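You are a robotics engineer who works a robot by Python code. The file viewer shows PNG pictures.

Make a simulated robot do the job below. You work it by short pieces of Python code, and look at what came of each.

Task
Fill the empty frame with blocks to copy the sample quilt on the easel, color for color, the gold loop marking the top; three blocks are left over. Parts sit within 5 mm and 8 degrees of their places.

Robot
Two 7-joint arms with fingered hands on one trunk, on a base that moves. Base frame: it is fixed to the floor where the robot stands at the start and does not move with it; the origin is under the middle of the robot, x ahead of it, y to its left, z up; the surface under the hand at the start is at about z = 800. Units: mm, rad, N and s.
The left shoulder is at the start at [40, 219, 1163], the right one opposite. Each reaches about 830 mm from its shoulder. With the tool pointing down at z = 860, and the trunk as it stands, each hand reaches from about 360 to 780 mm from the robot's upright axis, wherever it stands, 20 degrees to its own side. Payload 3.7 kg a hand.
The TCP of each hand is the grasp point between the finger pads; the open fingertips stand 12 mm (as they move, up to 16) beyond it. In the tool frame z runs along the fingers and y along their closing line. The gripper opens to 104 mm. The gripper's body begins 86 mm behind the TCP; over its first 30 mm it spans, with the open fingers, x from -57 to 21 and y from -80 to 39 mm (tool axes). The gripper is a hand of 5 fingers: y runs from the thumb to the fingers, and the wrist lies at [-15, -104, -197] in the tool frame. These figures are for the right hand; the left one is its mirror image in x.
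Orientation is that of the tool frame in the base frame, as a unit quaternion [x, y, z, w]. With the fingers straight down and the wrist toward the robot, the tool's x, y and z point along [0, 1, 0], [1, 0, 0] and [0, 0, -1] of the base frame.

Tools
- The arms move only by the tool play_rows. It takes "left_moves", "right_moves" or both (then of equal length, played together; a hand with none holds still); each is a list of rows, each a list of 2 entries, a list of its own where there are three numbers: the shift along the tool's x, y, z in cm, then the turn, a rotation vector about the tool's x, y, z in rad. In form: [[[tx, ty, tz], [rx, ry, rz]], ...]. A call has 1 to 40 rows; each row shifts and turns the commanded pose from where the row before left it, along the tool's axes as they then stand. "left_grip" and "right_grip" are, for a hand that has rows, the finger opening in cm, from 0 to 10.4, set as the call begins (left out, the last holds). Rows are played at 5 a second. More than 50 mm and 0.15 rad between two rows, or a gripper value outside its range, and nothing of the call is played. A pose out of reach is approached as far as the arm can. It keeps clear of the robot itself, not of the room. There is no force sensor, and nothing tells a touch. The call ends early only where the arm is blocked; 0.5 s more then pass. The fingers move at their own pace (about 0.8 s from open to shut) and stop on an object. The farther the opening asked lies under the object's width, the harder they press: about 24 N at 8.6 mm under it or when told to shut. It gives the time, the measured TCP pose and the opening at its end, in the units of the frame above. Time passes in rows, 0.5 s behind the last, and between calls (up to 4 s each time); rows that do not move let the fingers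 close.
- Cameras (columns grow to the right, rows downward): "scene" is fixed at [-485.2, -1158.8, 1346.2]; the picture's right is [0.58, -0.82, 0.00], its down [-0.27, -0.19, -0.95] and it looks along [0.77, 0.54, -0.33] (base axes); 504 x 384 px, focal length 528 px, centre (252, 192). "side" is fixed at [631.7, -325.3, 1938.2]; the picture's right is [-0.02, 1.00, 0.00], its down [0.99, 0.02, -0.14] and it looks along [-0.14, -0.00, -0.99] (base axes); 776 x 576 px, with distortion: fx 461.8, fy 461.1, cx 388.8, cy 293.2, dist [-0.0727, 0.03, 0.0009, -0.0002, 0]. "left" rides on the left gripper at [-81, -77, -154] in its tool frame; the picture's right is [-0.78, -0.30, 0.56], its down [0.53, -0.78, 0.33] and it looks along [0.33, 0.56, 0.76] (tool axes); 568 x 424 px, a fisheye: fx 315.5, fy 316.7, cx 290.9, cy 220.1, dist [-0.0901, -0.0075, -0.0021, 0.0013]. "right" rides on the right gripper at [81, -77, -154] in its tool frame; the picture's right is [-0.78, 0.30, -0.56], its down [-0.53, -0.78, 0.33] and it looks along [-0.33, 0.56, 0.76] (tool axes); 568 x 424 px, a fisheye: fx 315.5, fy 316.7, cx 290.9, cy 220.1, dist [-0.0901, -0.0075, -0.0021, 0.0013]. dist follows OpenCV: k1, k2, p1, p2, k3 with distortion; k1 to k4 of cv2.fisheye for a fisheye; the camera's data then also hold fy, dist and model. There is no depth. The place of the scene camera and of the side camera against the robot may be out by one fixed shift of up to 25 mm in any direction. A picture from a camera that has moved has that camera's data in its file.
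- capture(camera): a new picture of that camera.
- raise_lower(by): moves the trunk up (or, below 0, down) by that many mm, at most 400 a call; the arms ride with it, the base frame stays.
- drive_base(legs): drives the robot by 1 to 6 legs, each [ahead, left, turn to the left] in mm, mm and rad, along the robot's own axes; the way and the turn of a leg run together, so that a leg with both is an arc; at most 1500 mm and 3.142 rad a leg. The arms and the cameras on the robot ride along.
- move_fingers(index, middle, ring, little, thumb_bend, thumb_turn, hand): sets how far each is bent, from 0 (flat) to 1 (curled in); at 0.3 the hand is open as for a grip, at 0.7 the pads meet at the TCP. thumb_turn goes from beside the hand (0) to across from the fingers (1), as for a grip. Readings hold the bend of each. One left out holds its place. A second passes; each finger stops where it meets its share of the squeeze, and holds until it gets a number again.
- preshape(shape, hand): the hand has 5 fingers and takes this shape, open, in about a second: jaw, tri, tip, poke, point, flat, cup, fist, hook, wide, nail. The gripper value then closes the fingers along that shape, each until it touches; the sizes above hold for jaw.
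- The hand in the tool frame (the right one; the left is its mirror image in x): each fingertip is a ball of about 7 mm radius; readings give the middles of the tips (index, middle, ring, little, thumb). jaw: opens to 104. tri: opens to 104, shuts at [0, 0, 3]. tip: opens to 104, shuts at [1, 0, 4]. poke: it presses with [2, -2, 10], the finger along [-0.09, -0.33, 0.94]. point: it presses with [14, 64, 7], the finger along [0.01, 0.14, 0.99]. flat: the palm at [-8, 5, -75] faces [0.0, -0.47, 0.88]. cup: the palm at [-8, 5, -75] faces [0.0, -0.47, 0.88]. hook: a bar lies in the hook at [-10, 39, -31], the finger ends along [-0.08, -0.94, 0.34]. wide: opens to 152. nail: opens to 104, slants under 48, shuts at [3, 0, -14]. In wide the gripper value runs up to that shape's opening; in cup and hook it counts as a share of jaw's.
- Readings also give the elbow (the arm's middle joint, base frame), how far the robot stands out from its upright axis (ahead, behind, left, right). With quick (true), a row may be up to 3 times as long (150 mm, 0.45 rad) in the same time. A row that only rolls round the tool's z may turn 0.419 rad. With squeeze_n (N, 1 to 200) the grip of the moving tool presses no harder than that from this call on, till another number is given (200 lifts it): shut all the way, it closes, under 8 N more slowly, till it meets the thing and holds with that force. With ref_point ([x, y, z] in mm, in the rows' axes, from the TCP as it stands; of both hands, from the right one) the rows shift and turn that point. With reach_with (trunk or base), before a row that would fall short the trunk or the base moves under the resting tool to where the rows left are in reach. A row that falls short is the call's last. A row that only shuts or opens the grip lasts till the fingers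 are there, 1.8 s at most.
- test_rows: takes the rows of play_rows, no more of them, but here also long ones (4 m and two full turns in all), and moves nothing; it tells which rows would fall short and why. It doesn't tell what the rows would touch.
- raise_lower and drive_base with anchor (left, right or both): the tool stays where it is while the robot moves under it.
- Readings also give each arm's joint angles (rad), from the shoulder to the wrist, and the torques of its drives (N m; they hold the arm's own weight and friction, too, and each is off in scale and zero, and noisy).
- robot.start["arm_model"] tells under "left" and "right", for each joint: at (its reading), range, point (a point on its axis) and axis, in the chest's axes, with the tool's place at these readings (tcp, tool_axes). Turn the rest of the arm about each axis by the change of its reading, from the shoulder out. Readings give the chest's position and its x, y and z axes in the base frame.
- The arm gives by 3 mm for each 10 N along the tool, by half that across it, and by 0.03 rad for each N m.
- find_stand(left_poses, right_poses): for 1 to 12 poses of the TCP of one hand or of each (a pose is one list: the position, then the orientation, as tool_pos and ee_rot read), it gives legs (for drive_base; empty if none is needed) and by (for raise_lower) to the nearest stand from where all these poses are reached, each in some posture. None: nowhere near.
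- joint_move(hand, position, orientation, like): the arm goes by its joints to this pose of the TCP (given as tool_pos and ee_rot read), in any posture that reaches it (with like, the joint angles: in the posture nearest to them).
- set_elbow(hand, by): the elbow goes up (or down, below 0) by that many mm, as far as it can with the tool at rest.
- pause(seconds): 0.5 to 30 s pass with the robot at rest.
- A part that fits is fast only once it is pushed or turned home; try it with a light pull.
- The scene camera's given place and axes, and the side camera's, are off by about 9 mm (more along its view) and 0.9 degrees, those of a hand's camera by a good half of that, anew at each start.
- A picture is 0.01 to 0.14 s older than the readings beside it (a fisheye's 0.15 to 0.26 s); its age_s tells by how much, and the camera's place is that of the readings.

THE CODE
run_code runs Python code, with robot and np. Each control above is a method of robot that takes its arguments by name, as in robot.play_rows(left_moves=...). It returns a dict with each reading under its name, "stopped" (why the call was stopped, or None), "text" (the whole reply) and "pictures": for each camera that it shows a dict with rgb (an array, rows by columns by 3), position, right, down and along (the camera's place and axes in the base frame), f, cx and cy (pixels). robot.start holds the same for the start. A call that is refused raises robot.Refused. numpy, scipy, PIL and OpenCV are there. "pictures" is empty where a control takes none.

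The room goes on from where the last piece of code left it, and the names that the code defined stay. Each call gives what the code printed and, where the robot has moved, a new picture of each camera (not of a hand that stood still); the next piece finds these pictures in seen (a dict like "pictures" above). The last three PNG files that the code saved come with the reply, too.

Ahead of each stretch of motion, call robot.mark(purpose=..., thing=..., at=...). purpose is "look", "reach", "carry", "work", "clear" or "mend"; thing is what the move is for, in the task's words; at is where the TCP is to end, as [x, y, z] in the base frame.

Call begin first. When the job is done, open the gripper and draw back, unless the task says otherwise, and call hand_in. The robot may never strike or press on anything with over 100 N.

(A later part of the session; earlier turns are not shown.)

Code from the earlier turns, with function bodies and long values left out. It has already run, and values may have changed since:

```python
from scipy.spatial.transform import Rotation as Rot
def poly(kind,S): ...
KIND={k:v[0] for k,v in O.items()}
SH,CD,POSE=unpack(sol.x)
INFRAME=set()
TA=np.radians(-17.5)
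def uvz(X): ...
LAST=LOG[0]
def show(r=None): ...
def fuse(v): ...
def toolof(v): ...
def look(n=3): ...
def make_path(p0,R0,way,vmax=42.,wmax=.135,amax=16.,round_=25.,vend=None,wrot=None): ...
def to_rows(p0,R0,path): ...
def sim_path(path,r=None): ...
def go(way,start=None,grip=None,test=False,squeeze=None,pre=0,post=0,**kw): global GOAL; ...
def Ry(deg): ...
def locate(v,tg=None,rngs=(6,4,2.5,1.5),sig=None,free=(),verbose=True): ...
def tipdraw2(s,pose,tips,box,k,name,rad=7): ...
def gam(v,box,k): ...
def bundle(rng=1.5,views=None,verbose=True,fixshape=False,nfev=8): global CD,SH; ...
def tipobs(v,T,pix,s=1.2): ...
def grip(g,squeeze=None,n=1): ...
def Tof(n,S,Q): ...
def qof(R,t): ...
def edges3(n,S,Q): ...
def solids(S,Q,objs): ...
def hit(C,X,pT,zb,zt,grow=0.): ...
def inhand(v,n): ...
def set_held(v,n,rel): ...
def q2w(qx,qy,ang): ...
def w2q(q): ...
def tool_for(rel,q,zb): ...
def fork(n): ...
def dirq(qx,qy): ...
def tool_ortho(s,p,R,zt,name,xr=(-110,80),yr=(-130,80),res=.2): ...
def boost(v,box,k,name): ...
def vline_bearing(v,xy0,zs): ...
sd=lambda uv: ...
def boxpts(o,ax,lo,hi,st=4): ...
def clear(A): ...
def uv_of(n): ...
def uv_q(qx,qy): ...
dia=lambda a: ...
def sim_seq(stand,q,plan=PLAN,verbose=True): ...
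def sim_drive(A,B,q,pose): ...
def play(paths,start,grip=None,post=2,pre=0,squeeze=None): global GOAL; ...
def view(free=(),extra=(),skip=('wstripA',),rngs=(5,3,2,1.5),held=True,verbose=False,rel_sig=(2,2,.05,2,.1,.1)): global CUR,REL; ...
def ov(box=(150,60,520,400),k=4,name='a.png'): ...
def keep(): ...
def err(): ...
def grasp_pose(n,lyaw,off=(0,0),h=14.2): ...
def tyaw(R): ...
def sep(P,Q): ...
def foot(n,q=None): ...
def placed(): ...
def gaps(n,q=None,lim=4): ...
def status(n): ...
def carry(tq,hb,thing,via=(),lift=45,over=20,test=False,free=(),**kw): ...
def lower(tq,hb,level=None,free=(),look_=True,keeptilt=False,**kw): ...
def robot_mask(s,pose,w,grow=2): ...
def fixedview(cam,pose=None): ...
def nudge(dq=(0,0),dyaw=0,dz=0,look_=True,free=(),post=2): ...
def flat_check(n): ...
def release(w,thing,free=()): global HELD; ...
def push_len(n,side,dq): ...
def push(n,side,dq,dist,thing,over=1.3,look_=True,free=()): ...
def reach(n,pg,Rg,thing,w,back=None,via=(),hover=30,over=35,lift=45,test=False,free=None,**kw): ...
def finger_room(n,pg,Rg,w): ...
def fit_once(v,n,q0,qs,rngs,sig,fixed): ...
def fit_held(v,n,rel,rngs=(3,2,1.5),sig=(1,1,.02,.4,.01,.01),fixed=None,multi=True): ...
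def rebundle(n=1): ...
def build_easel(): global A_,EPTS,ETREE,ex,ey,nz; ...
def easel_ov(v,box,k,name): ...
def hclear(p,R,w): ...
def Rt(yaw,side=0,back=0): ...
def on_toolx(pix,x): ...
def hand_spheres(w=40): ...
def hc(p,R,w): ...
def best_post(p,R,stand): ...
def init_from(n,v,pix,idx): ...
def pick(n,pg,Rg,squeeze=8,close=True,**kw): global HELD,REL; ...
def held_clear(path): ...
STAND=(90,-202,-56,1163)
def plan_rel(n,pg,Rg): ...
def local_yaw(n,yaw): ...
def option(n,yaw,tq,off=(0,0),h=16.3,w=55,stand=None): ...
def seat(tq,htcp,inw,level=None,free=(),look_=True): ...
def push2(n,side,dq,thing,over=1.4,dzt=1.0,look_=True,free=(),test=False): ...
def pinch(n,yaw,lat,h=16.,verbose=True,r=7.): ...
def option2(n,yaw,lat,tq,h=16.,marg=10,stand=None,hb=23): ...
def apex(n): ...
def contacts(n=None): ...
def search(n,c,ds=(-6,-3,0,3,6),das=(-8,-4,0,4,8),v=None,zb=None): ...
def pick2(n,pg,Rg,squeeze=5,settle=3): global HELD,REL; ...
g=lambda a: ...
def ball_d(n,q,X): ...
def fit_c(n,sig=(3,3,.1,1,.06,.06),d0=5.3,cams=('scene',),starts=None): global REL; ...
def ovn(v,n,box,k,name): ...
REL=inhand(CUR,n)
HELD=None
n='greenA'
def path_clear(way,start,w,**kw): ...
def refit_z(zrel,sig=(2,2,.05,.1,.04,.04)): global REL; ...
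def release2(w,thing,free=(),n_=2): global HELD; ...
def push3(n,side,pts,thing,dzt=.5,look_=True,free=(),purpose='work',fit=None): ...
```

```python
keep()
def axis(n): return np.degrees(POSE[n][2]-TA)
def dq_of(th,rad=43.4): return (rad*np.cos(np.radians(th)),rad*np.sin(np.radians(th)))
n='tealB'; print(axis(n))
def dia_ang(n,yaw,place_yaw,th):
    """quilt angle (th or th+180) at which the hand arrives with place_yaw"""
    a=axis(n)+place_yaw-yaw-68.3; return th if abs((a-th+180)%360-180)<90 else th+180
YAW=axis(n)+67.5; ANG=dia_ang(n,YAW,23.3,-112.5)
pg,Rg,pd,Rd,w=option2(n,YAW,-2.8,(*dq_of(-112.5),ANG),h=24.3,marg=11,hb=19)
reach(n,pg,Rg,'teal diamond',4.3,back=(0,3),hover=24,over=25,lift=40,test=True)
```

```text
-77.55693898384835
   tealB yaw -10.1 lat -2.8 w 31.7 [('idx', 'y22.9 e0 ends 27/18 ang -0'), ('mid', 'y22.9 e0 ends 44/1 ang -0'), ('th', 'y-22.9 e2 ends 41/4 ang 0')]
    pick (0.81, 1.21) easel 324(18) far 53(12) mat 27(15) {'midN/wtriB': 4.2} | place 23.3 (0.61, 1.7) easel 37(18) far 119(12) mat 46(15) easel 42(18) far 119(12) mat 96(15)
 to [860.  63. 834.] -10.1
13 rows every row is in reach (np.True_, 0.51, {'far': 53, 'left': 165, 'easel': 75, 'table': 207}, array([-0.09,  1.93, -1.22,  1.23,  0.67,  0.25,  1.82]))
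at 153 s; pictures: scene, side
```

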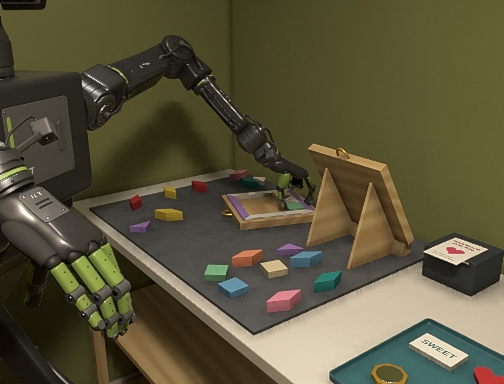

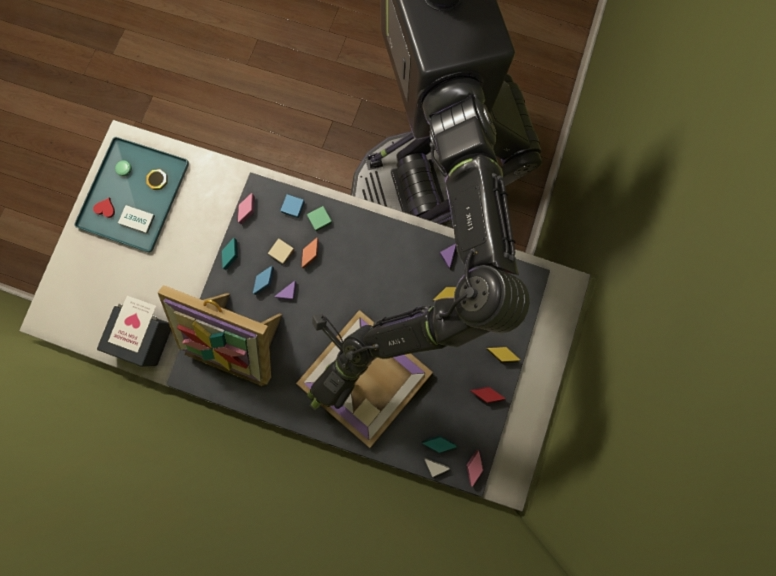

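```python
reach(n,pg,Rg,'teal diamond',None,back=(0,3),hover=24,over=25,lift=40)
ov((160,100,500,424),3)
```

```text
to [860.  63. 834.] -10.1
t 157.1 stopped None | tcp [ 840.3 -198.   856.4] uvz [860.9  63.8 856.4] yaw -10.4 tilt [-0.18  0.29] w 50.8
  q [-0.05  1.92 -1.24  1.22  0.64  0.26  1.83] elbow [ 551.   50. 1256.] base [  90. -202.] -56.0 chest z 1164.4 {'far': 52, 'left': 160, 'easel': 328, 'table': 220}
  tips [[-8.3, 33.0, 4.0], [9.0, 33.3, 3.2], [25.1, -6.5, -56.0], [36.0, -8.2, -62.5], [0.3, -32.4, 2.7]] [0.51, 0.5, 0.95, 0.96, 0.51, 1.0]
   tealB moved [ 0.08 -0.17] -0.21
 dv [-1.  -0.2 -0.4] [ 1.8 -3.4 -0.9] {'greenA': (15, 0.27), 'pstripB': (5, 0.56), 'tealB': (112, 0.09)} n 504
 track err [ 0.98  0.04 -1.04] [-3.9  1.4 -7.8] tq [-3.8, 0.22, -0.3]
at 157 s; pictures: scene, left, side, a.png
```

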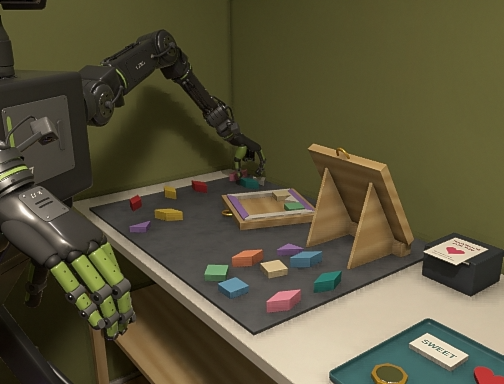

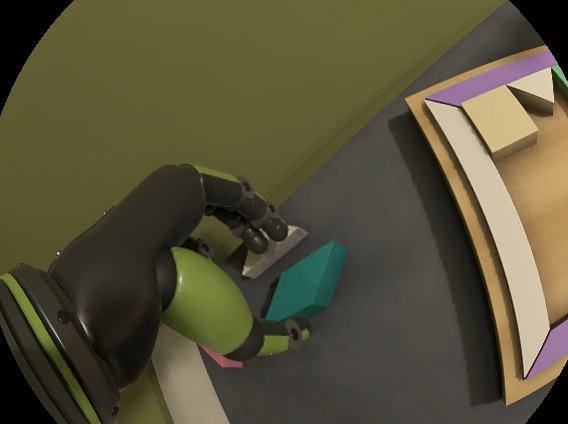

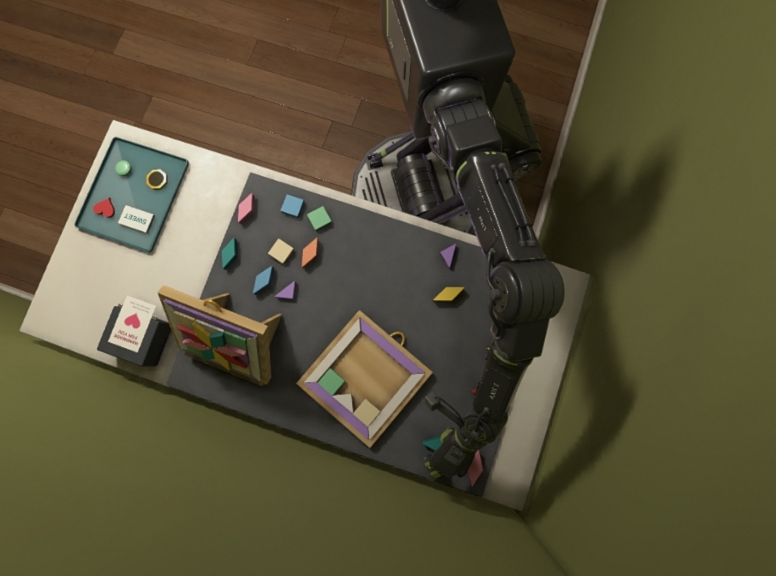

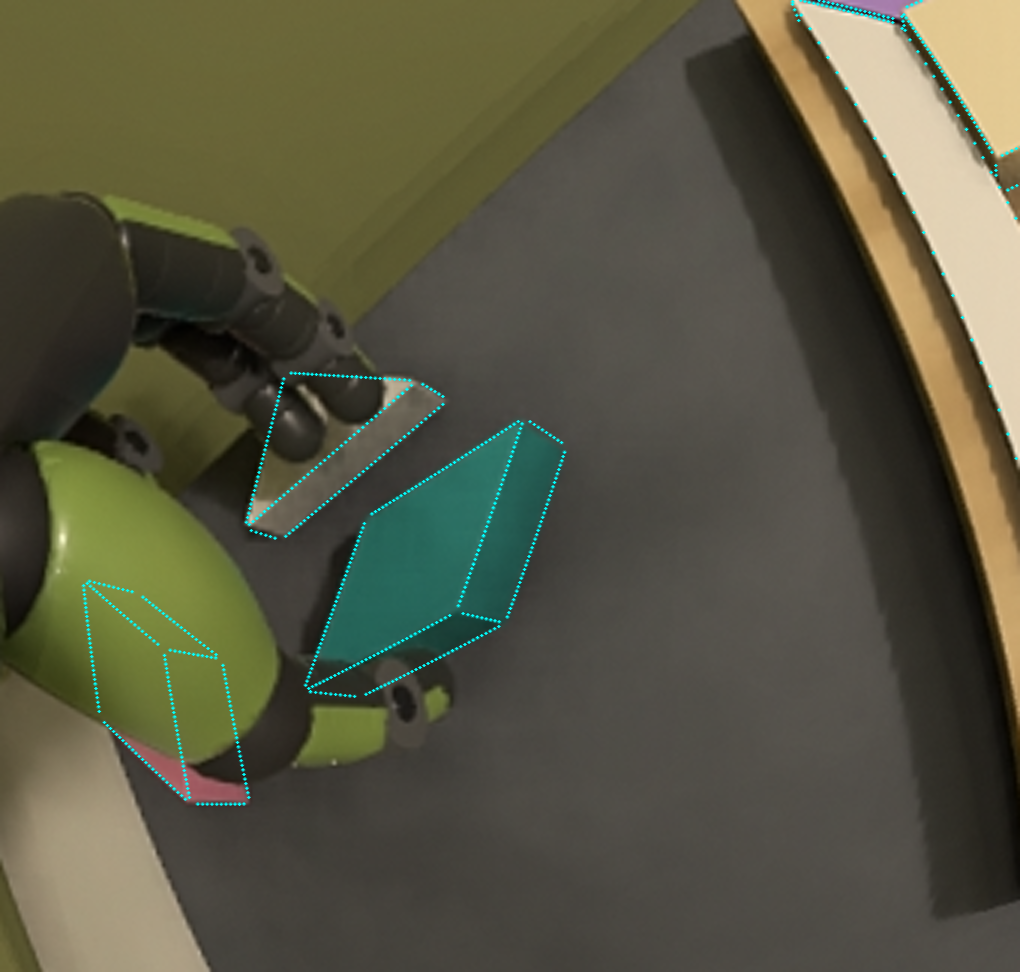

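```python
keep()
def pick3(n,pg,Rg,w=None,squeeze=8,tol=1.3,ztol=1.2,settle=1):
    """go down; look; correct only if the hand is off sideways or in height; close"""
    global HELD,REL
    go([(pg,Rg)],start=toolof(CUR),amax=8,vend=5,post=2,grip=w); view(free=[n]); err()
    p,R=toolof(CUR); e=Rg.T@(p-pg); print(' off in tool axes',e.round(2))
    if abs(e[0])>tol or abs(e[2])>ztol:
        play(make_path(p,R,[(pg,Rg)],amax=3),(p,R),post=0); print(' corrected')
    grip(0,squeeze,n=settle); fork(n)
    view(free=[n]); err(); REL=inhand(CUR,n); HELD=n
    print(' width',LAST['left_width'],'tips',np.array(LAST['left_fingertips'])[[0,1,4]].tolist(),'rel',REL[1].round(2),'chi',round((tyaw(toolof(CUR)[1])-axis(n)+90)%180-90,1)); contacts()
pg,Rg,w=pinch(n,axis(n)+67.5,-2.8,h=24.2)
pick3(n,pg,Rg,4.1)
ov((200,170,400,380),5)
```

```text
tealB yaw -10.3 lat -2.8 w 31.7 [('idx', 'y22.9 e0 ends 27/18 ang 0'), ('mid', 'y22.9 e0 ends 44/1 ang 0'), ('th', 'y-22.9 e2 ends 41/4 ang -0')]
   tealB moved [ 0.01 -0.33] -0.15
 dv [ 0.  -0.1 -0.2] [ 1.  -1.4 -1.1] {'tealB': (99, 0.1)} n 454
 track err [ 0.11 -0.88 -0.12] [-4.2 -0.4  5.2] tq [-3.58, 0.27, -0.33]
 off in tool axes [-0.73  0.5   0.12]
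   tealB moved [-0.01  0.33] -0.13
 dv [ 0.1 -0.  -0.2] [ 1.1 -1.5 -1.3] {'tealB': (78, 0.1)} n 434
 track err [ 0.16 -0.9  -0.12] [-4.1 -0.4  5. ] tq [-3.62, 0.41, -0.15]
 width 30.1 tips [[-9.0, 19.5, 3.5], [7.6, 21.6, 3.7], [-0.7, -22.2, 1.9]] rel [ 3.6  -0.09 24.07] chi 68.1
   ['idx e0 d3.8 ends 26/19 below top 2.9', 'mid e0 d5.7 ends 43/2 below top 3.1', 'th e2 d6.3 ends 43/2 below top 1.4']
at 160 s; pictures: scene, left, side, a.png
```

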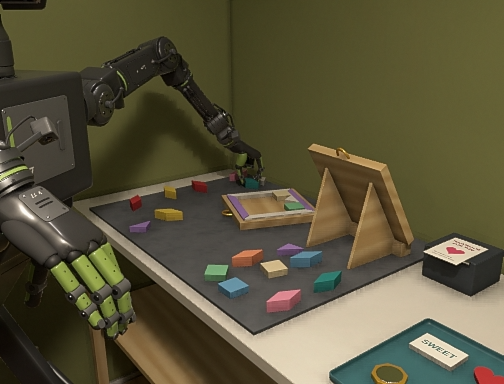

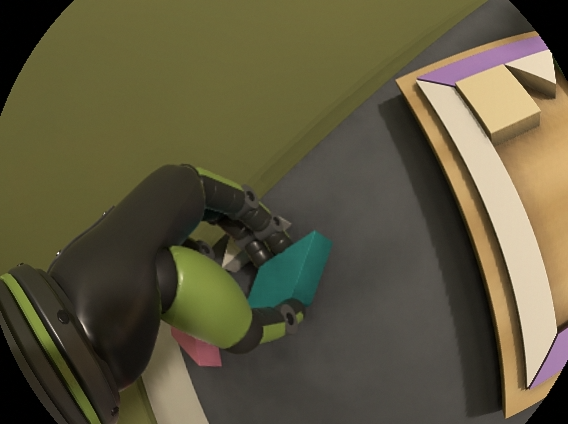

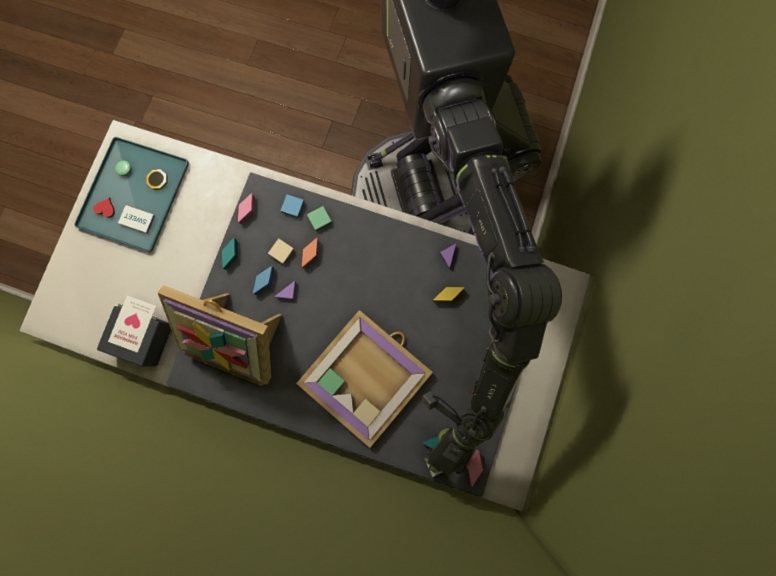

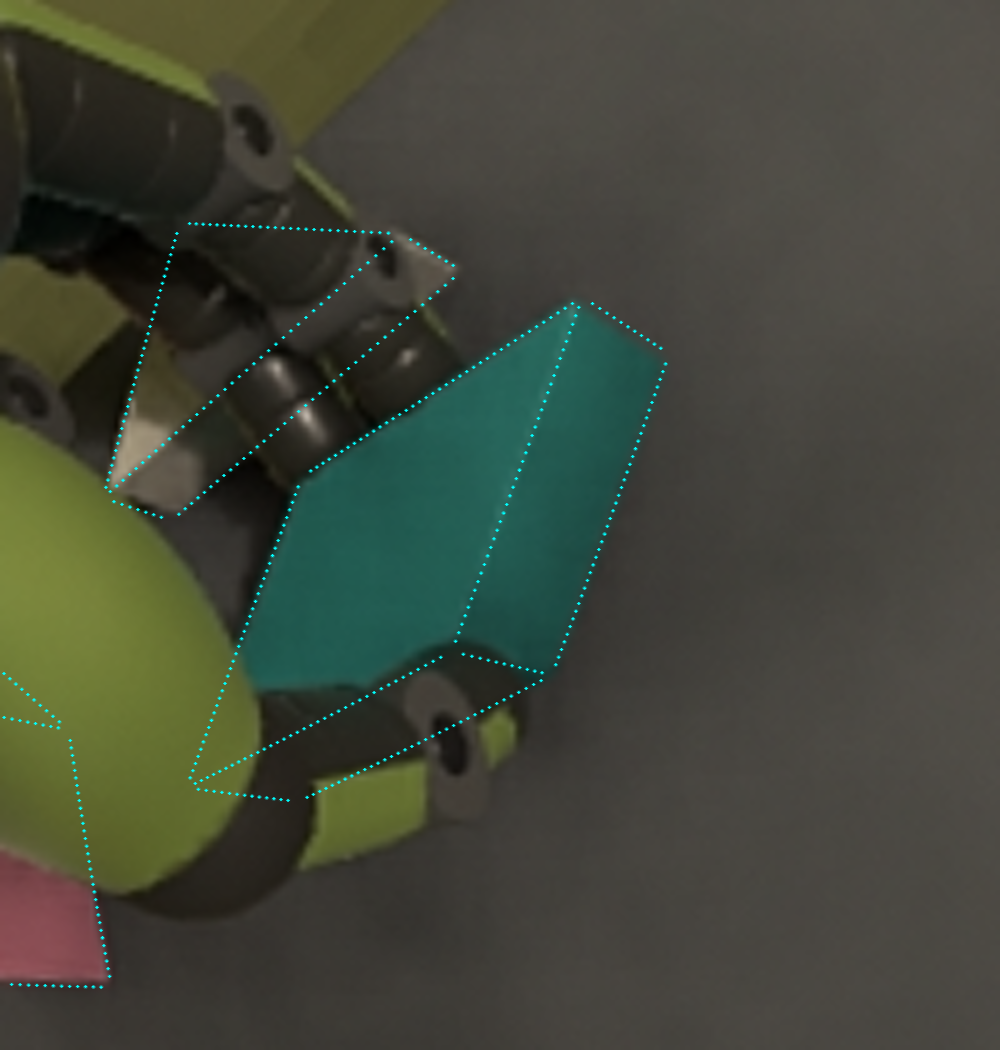

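```python
ZR=REL[1][2]
def carry2(tq,hb,thing,zrel=None,**kw):
    """carry, then look with the block's height in the hand held near its value at the pick"""
    p,R=toolof(CUR); ph,Rh=tool_for(REL,tq,SH['z0']+hb); via=kw.pop('via',()); lift=kw.pop('lift',45); over=kw.pop('over',15); test=kw.pop('test',False); free=kw.pop('free',())
    way=[(p+[0,0,lift],R)]+list(via)+[(ph+[0,0,over],Rh),(ph,Rh)]; kw=dict(dict(vmax=38,round_=30,amax=10,vend=6),**kw)
    print(' to',uvz(ph).round(),tyaw(Rh),'clear',path_clear(way,(p,R),35,round_=30))
    if test: return go(way,start=(p,R),test=True,**kw)
    robot.mark(purpose='carry',thing=thing,at=[*(ph-[0,0,hb-20]).round()])
    go(way,start=(p,R),post=2,**kw); show(); view(free=free,rel_sig=(2,2,.06,.25,.08,.08)); err(); status(HELD); contacts()
carry2(q2w(-12.5,-35,ANG),38,'teal diamond',lift=45,test=True)
carry2(q2w(-12.5,-35,ANG),38,'teal diamond',lift=45)
ov((160,100,500,424),4)
```

```text
to [ 800. -176.  872.] 23.9 clear (43, 54, 10)
13 rows every row is in reach (np.True_, 0.18, {'far': 53, 'left': 166, 'easel': 42, 'table': 205}, array([-0.73,  2.37, -0.36,  1.72,  1.26, -0.58,  2.27]))
 to [ 800. -176.  872.] 23.9 clear (43, 54, 10)
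t 164.2 stopped None | tcp [ 711.7 -409.7  870.7] uvz [ 802.  -176.7  870.7] yaw 23.99 tilt [0.07 0.25] w 29.7
  q [-0.7   2.31 -0.33  1.72  1.24 -0.64  2.23] elbow [ 572.  -97. 1311.] base [  90. -202.] -56.0 chest z 1164.7 {'far': 121, 'left': 350, 'easel': 44, 'table': 246}
  tips [[-9.0, 19.5, 3.5], [9.2, 21.3, 2.7], [25.1, -4.6, -64.3], [36.9, -4.7, -70.6], [0.3, -21.6, 3.0]] [0.6, 0.6, 1.0, 1.0, 0.58, 1.0]
 dv [ 0.4  0.2 -1. ] [ 1.1 -0.6  0. ] {'pstripA': (38, 0.32), 'greenA': (106, 0.23), 'wtriA': (28, 0.28)} n 417
 held moved xyz [-1.41  1.24  0.05] yaw,tilt deg [0.34 0.38 2.57] score [0.66, 0.62, 0.62, 0.66, 0.67, 0.46, 0.62] n 76 med 0.08 [] sd z,yaw 0.23 0.55
 track err [-0.15 -1.38 -0.74] [7.5 1.  1.6] tq [-2.89, -0.33, -0.57]
  tealB quilt [ -13.47  -33.74 -112.07] bottom 37.33 tilt [-1.91  1.97] {'greenA': 1.44, 'wtriA': 3.54}
   ['idx e0 d5.0 ends 24/21 below top 3.0', 'mid e0 d6.7 ends 42/2 below top 2.1', 'th e2 d4.4 ends 43/2 below top 2.5']
at 164 s; pictures: scene, left, side, a.png
```

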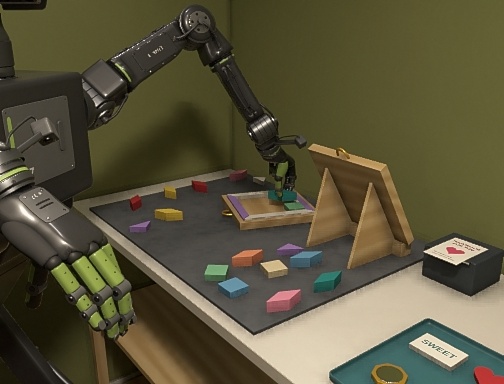

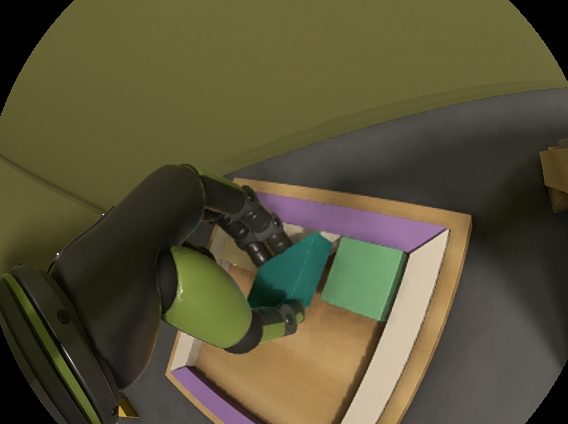

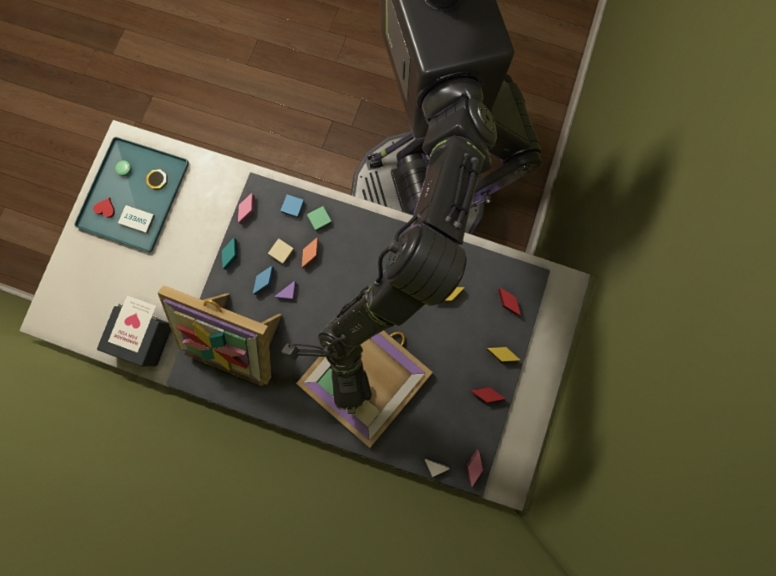

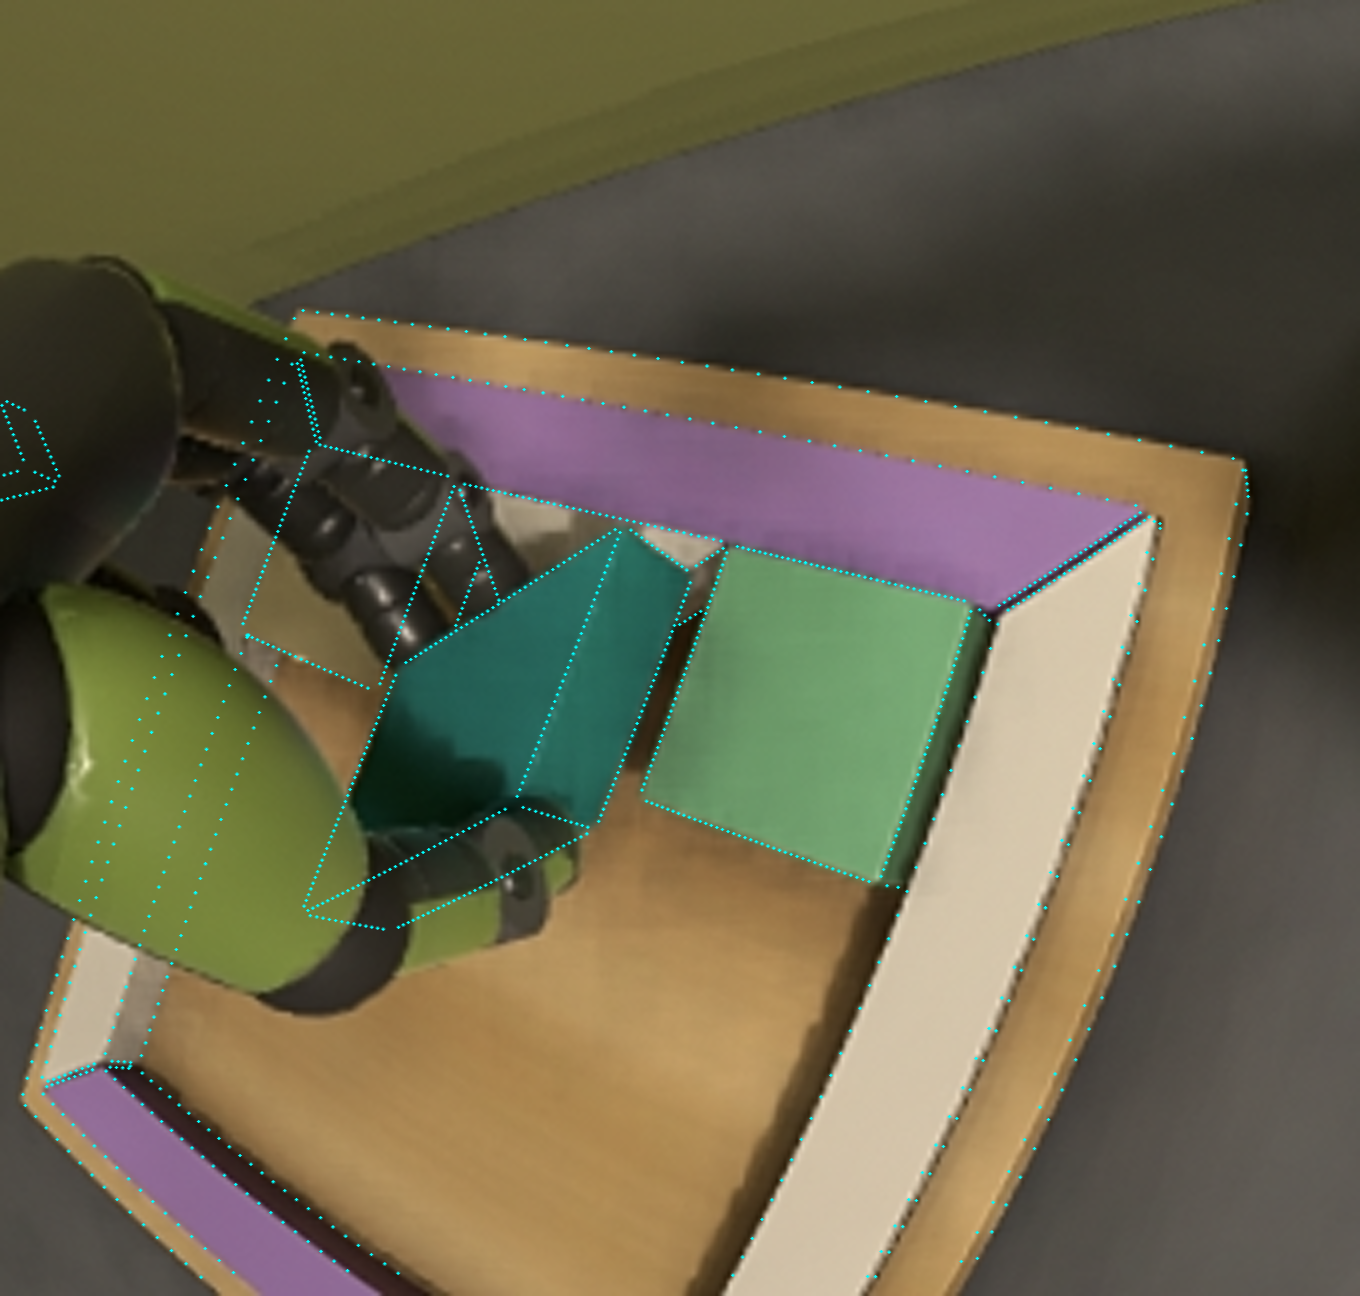

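```python
locate(CUR,rngs=(2,1.5),free=['greenA','wtriA'],verbose=True); status('greenA'); status('wtriA')
REL=fit_held(CUR,HELD,REL,rngs=(2,1.5),sig=(2,2,.06,.25,.08,.08),multi=False); status(HELD); keep()
def low_tcp(tq,ws,gap=.4):
    pd,Rd=tool_for(REL,q2w(*tq),SH['z0']+SH['ff']); h0=pd[2]-SH['z0']
    for dz in np.arange(0,20,.1):
        m={}
        for w in ws: m.update({k+str(w):x for k,x in finger_room(HELD,pd+[0,0,dz],Rd,w).items() if x<gap})
        if not m: break
        last=m
    print('  lowest tcp',round(h0+dz,1),'drop',round(dz,1),last if dz else ''); return h0+dz
low_tcp((-18.5,-41,ANG),(28.5,37)); low_tcp((-13.3,-35,ANG),(28.5,))
for q in[(-13,-35),(-18.5,-41),(-17.5,-41)]: print(q,gaps(n,q2w(*q,ANG)))
```

```text
dv [-0.14  0.57 -1.2 ] [-0.5 -1.5  2. ] {'pstripA': (38, 0.24), 'greenA': (112, 0.18), 'wstripA': (26, 0.14), 'pstripB': (61, 0.07), 'wstripB': (20, 0.1), 'creamB': (16, 0.16), 'wtriA': (26, 0.2), 'frame': (113, 0.1)}
  greenA quilt [-52.99 -56.82 -89.83] bottom 15.19 tilt None {'pstripA': 0.36, 'wtriA': 0.35}
  wtriA quilt [  1.35 -68.46   1.09] bottom 15.19 tilt None {'pstripA': 0.22, 'greenA': 0.35, 'creamB': -0.3}
 held moved xyz [-0.08  0.03  0.03] yaw,tilt deg [0.16 0.21 0.24] score [0.66] n 79 med 0.1 [] sd z,yaw 0.23 0.55
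  tealB quilt [ -13.4   -33.53 -111.9 ] bottom 37.61 tilt [-1.99  2.13] {'greenA': 1.21}
  lowest tcp 41.9 drop 2.6 {'midN/wtriA28.5': 0.3}
  lowest tcp 41.6 drop 2.3 {'idxN/wtriA28.5': 0.3}
(-13, -35) {'greenA': 1.49, 'wtriA': 2.75}
(-18.5, -41) {'pstripA': 0.55, 'greenA': -4.03, 'wtriA': 2.44}
(-17.5, -41) {'pstripA': 0.55, 'greenA': -3.03, 'wtriA': 1.72}
at 164 s; pictures: none, as the robot has not moved
```

```python
def slide(pts,htcp,level=None,free=(),fit=None,look_=True):
    """lower the held block at pts[0] (quilt x, y, angle) till the TCP is at htcp, then slide it through the other points"""
    p,R=toolof(CUR); W=[]
    for q in pts: pd,Rd=tool_for(REL,q2w(*q),SH['z0']); pd[2]=SH['z0']+htcp; W.append((pd,Rd))
    if level is not None:
        pl=W[0][0]+[0,0,level-htcp]; path=make_path(p,R,[(pl,W[0][1])],amax=5)+make_path(pl,W[0][1],[W[0]],amax=5)
    else: path=make_path(p,R,[W[0]],amax=5)
    for A,B in zip(W,W[1:]): path+=make_path(*A,[B],amax=3)
    play(path,(p,R),post=2)
    if look_:
        for m,q in (fit or {}).items(): fork(m); POSE[m]=q2w(*q)
        view(free=free,rngs=(4,3,2,1.5),rel_sig=(1.5,1.5,.05,.2,.06,.06)); err(); status(HELD); print('  tcp height',round(toolof(CUR)[0][2]-SH['z0'],1))
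        for m in free: status(m)
slide([(-12.6,-34.6,ANG),(-18.9,-40.7,ANG)],42.4,level=58,free=['greenA'],fit={'greenA':(-57,-56.9,-90)})
ov((160,150,480,424),4)
```

```text
greenA moved [-0.    0.04] -0.02
 dv [-0.3 -0.1 -0.9] [ 1.7 -0.4  1.1] {'greenA': (104, 0.17), 'creamB': (10, 0.31), 'wtriA': (11, 0.27)} n 378
 held moved xyz [ 0.79  0.08 -0.01] yaw,tilt deg [ 1.04  2.17 -1.34] score [0.78, 0.78, 0.77, 0.77, 0.64, 0.77, 0.78] n 50 med 0.18 [] sd z,yaw 0.2 1.21
 track err [ 0.02  0.8  -0.42] [ 0.3 -0.2  4.2] tq [-1.69, -0.36, -0.29]
  tealB quilt [ -17.71  -40.76 -111.22] bottom 17.84 tilt [2.26 1.24] {'pstripA': 0.44, 'greenA': 0.66, 'wtriA': 2.05}
  tcp height 42.0
  greenA quilt [-56.97 -56.87 -90.02] bottom 15.19 tilt None {'pstripA': 0.36, 'wstripB': 0.13}
at 167 s; pictures: scene, left, side, a.png
```

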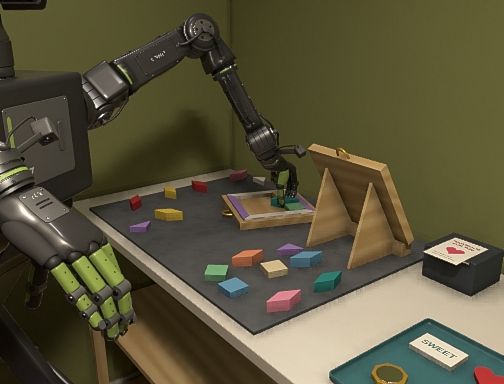

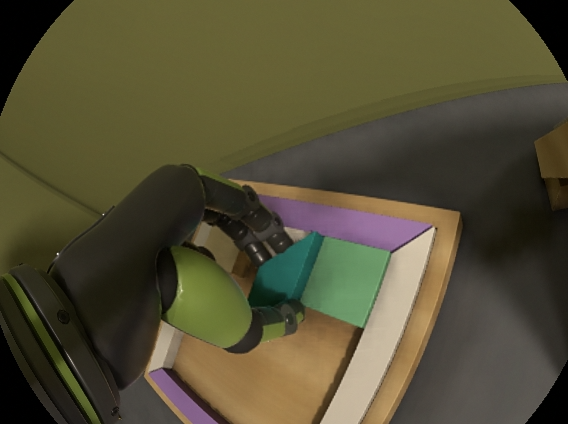

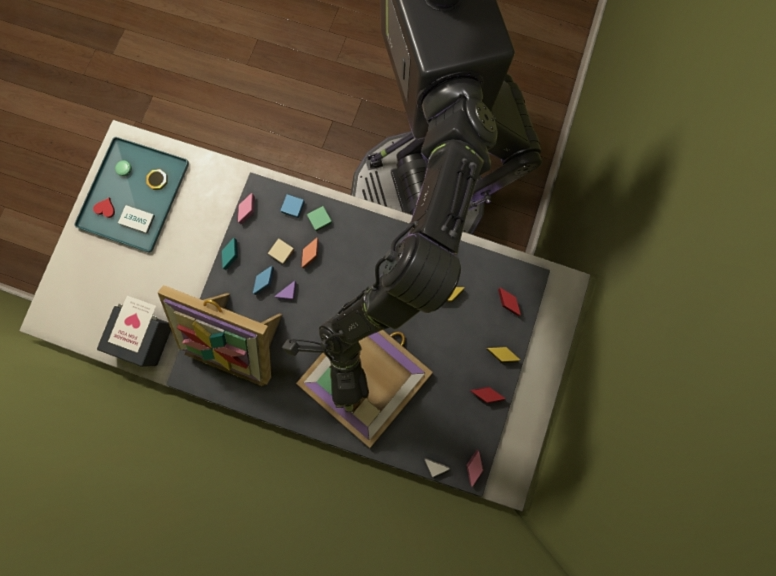

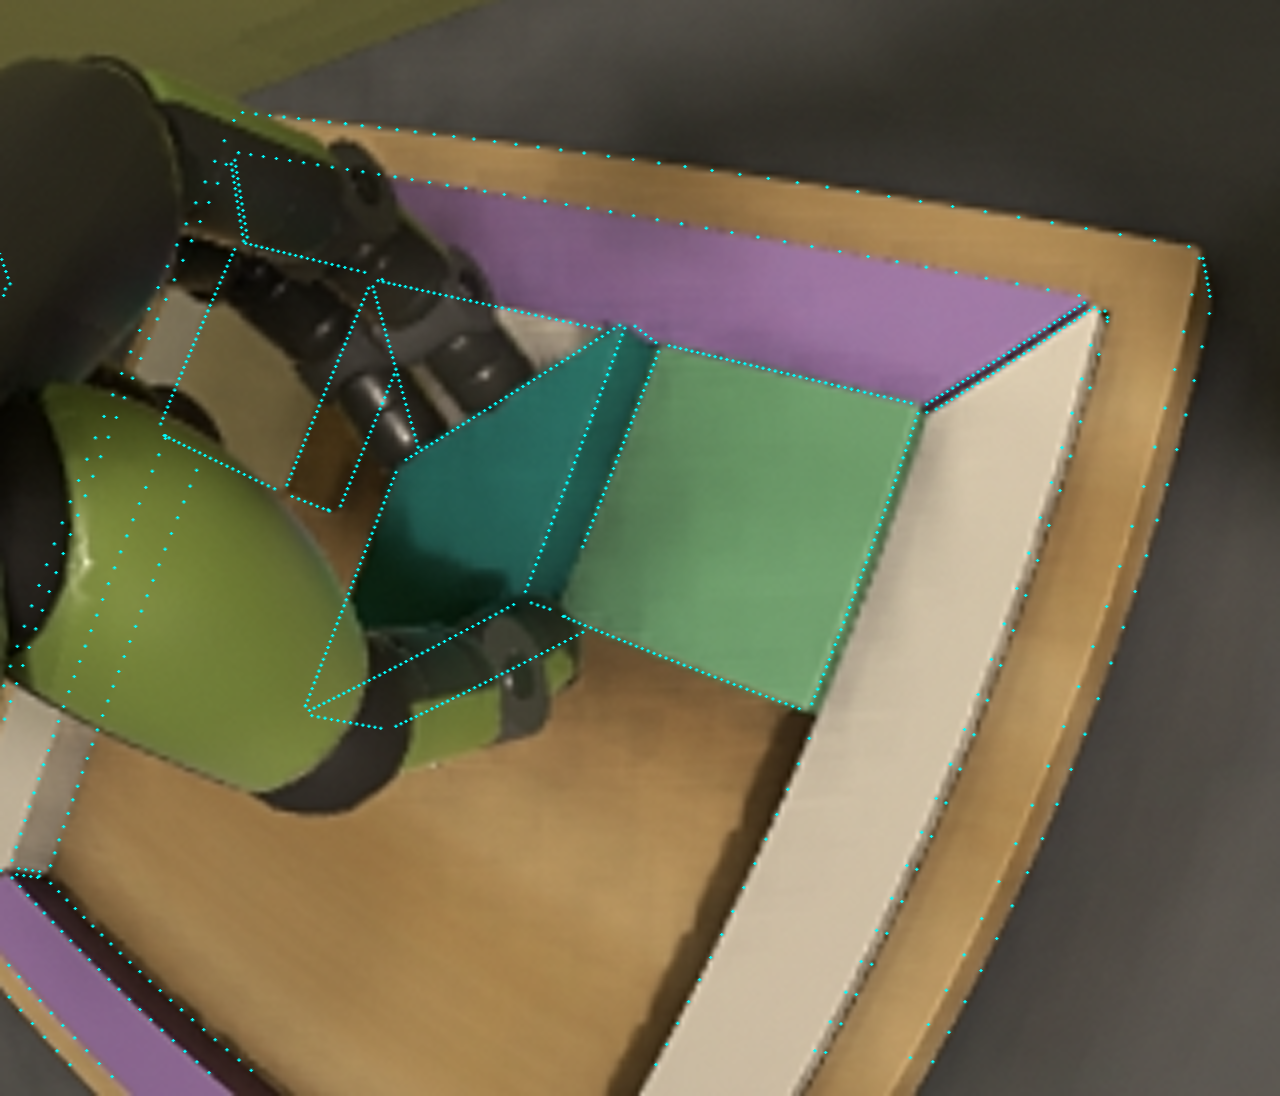

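```python
release2(3.8,'teal diamond')
print(flat_check(n))
ov((160,150,480,424),4)
```

```text
dv [ 0.7 -0.4 -1.4] [ 1.9 -2.9  0.1] {'pstripA': (30, 0.22)} n 392
 search 0.82 [0.82, 0.82, 0.82, 0.82, 0.82]
   tealB moved [ 0.02 -0.07] -0.03
 dv [ 0.7 -0.5 -1.4] [ 2.4 -3.3 -0.2] {'pstripA': (30, 0.24), 'wtriA': (10, 0.23), 'tealB': (59, 0.15)} n 451
  tealB quilt [ -18.18  -40.8  -112.5 ] bottom 15.19 tilt None {'pstripA': 0.75, 'greenA': 0.34, 'wtriA': 2.35}
 held moved xyz [-0.24 -0.    0.59] yaw,tilt deg [ 0.26  0.48 -0.51] score [0.85, 0.85, 0.85, 0.85, 0.85, 0.85, 0.85] n 58 med 0.09 [] sd z,yaw 0.81 0.74
  tealB quilt [ -18.33  -40.61 -112.24] bottom 15.78 tilt [0.68 0.18] {'pstripA': 0.87, 'greenA': 0.15, 'wtriA': 2.62}
(np.float64(0.5882096956594065), np.float64(0.7000332076239412))
at 168 s; pictures: scene, left, side, a.png
```

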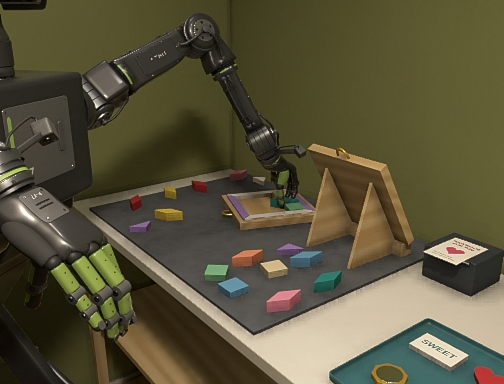

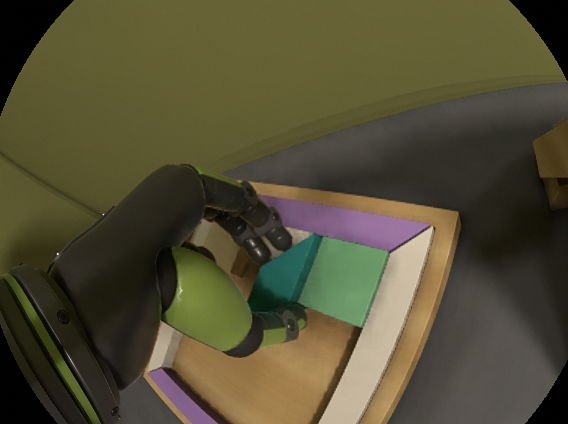

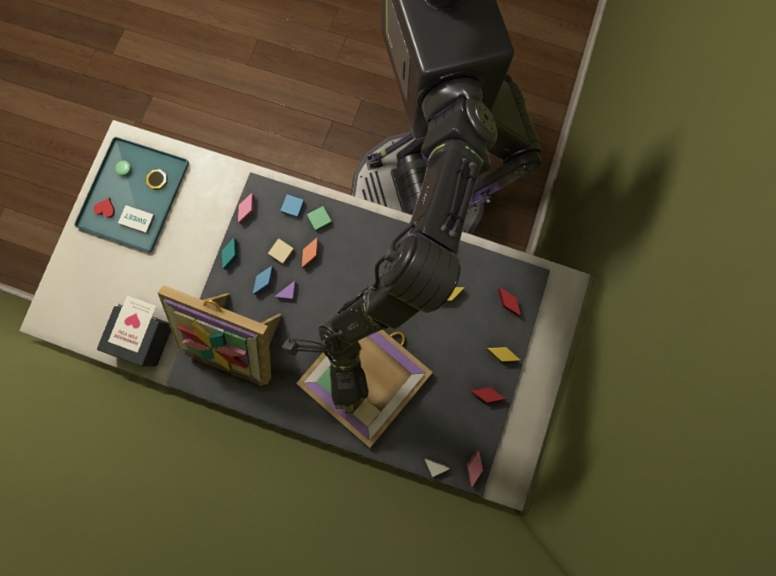

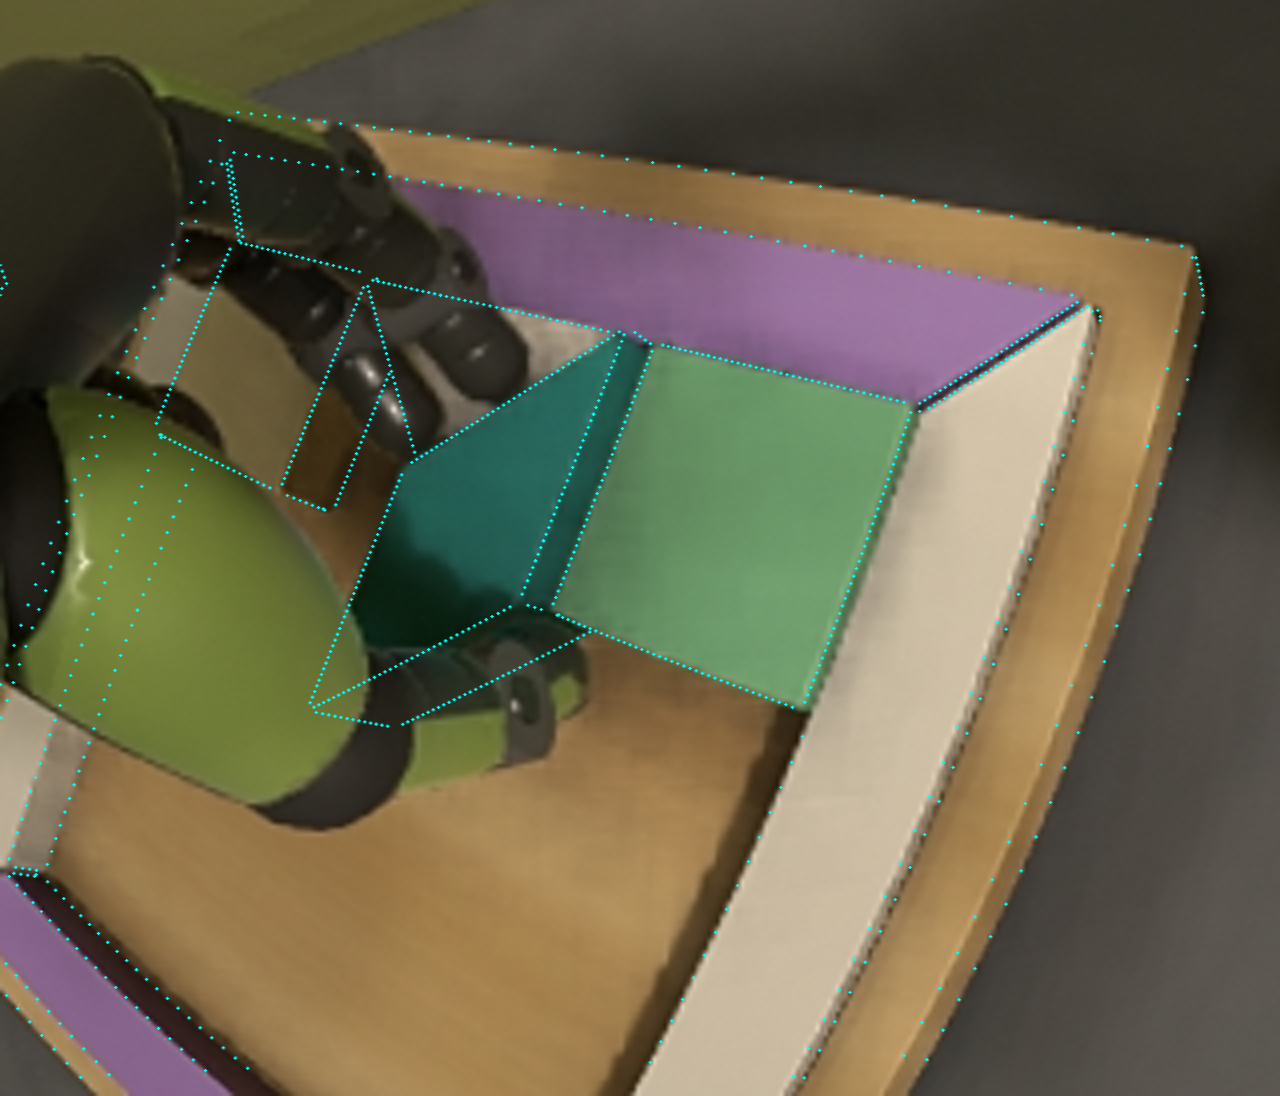

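```python
keep(); rebundle()
n='wtriB'; print(uv_of(n),apex(n))
pg0,Rg,w=pinch(n,apex(n),0,h=15.3)
def wide_pose(n,W,marg=3.5,h=15.3):
    pg0,Rg,w=pinch(n,apex(n),0,h=h,verbose=False); return pg0+Rg[:,1]*(w/2+marg-W/2),Rg
pg,Rg=wide_pose(n,84); print(uvz(pg),hclear(pg,Rg,84),finger_room(n,pg,Rg,84),best_post(pg,Rg,STAND))
reach(n,pg,Rg,'white triangle',None,hover=27,over=20,lift=35,test=True)
# tips at wide openings seen so far
print(robot.start['left_fingertips'],robot.start['left_width'])
```

```text
{'z0': 809.7, 'sd': 44.83, 'hd': 23.49, 'ss': 45.09, 'hs': 15.4, 'st': 44.73, 'ht': 15.47, 'L': 199.26, 'w': 21.23, 'hb': 11.52, 'Fo': 226.89, 'Fi': 202.35, 'hf': 21.64, 'ff': 15.17}
 med [0.11, 0.1, 0.08, 0.15, 0.08, 0.14, 0.09, 0.08, 0.1, 0.09, 0.1, 0.1, 0.08, 0.1, 0.09, 0.07, 0.07, 0.07, 0.09, 0.09, 0.08, 0.08, 0.07, 0.07, 0.09, 0.13, 0.08, 0.12, 0.13, 0.08, 0.13, 0.13] left [ 6.89  0.13 -2.86] [-4.8 -4.7 -1.9] sd z0 0.45 frame [ 690.73 -373.2 ] -39.18
 tips [-0.1 -0.3  0.3  0.   0.1  0.6 -1.5 -0.8  0.3  0.2  1.   0.4 -1.2 -0.6  0.1  1.   0.4  0.8 -1.   0.7  0.7  1.3  1.4 -0.5 -0.2 -0.2]
[914.602  74.34 ] -2.4820304778866387
   wtriB yaw -2.5 lat 0 w 25.7 [('idx', 'y19.8 e0 ends 39/5 ang -45'), ('mid', 'y19.8 e1 ends 5/39 ang 45'), ('th', 'y-19.8 e2 ends 32/32 ang 0')]
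[890.774  75.372 825.003] easel 325(18) far 12(12) mat 18(15) {} (0.89, 1.02)
 to [891.  75. 825.] -2.5
12 rows every row is in reach (np.True_, 0.25, {'far': 22, 'left': 167, 'easel': 33, 'table': 213}, array([-0.52,  1.91, -0.97,  1.06,  0.8 ,  0.31,  1.97]))
[[-6.3, 57.7, 2.7], [11.4, 58.4, 3.6], [28.0, 60.4, 0.3], [42.6, 57.1, -18.9], [-0.5, -59.0, 2.4]] 103.7
at 168 s; pictures: scene, side
```

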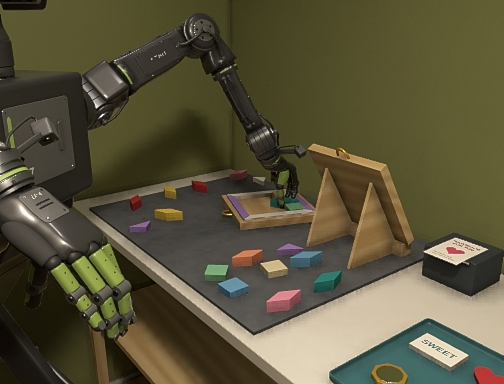

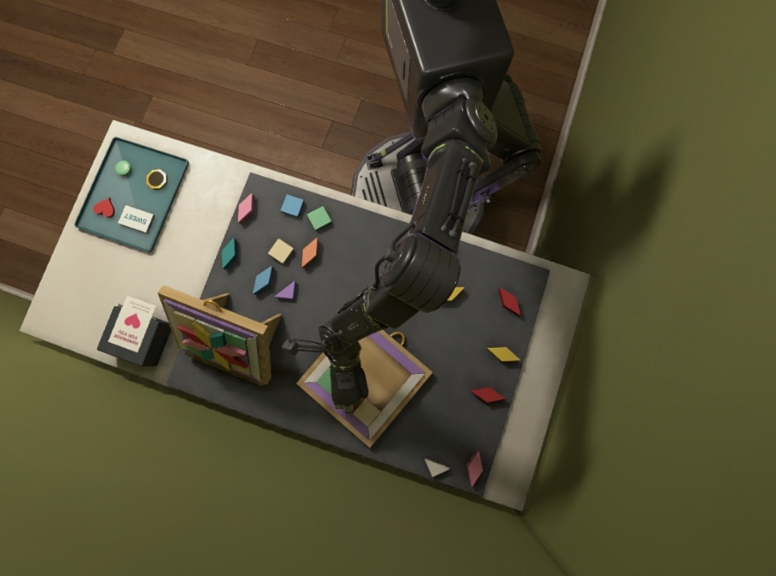

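```python
reach(n,pg,Rg,'white triangle',None,hover=30,over=18,lift=35)
ov((160,100,500,424),3)
```

```text
to [891.  75. 825.] -2.5
t 171.9 stopped None | tcp [ 874.2 -196.3  855.7] uvz [892.8  75.7 855.7] yaw -3.02 tilt [-0.03 -0.16] w 39.4
  q [-0.56  1.92 -0.96  1.03  0.81  0.34  1.98] elbow [ 576.   12. 1238.] base [  90. -202.] -56.0 chest z 1164.8 {'far': 19, 'left': 163, 'easel': 330, 'table': 214}
  tips [[-8.8, 26.4, 3.8], [8.9, 27.0, 3.1], [25.2, -6.5, -55.1], [36.3, -9.7, -61.5], [0.2, -27.0, 3.0]] [0.56, 0.56, 0.95, 0.96, 0.54, 1.0]
   wtriB moved [ 0.21 -0.16] -0.03
 dv [-0.1 -0.4  0.8] [ 3.5 -2.1 -2.2] {'wtriB': (102, 0.07)} n 277
 track err [ 2.04 -0.24 -0.63] [ 3.8  7.7 -8.1] tq [-3.78, 0.21, -0.3]
at 172 s; pictures: scene, left, side, a.png
```

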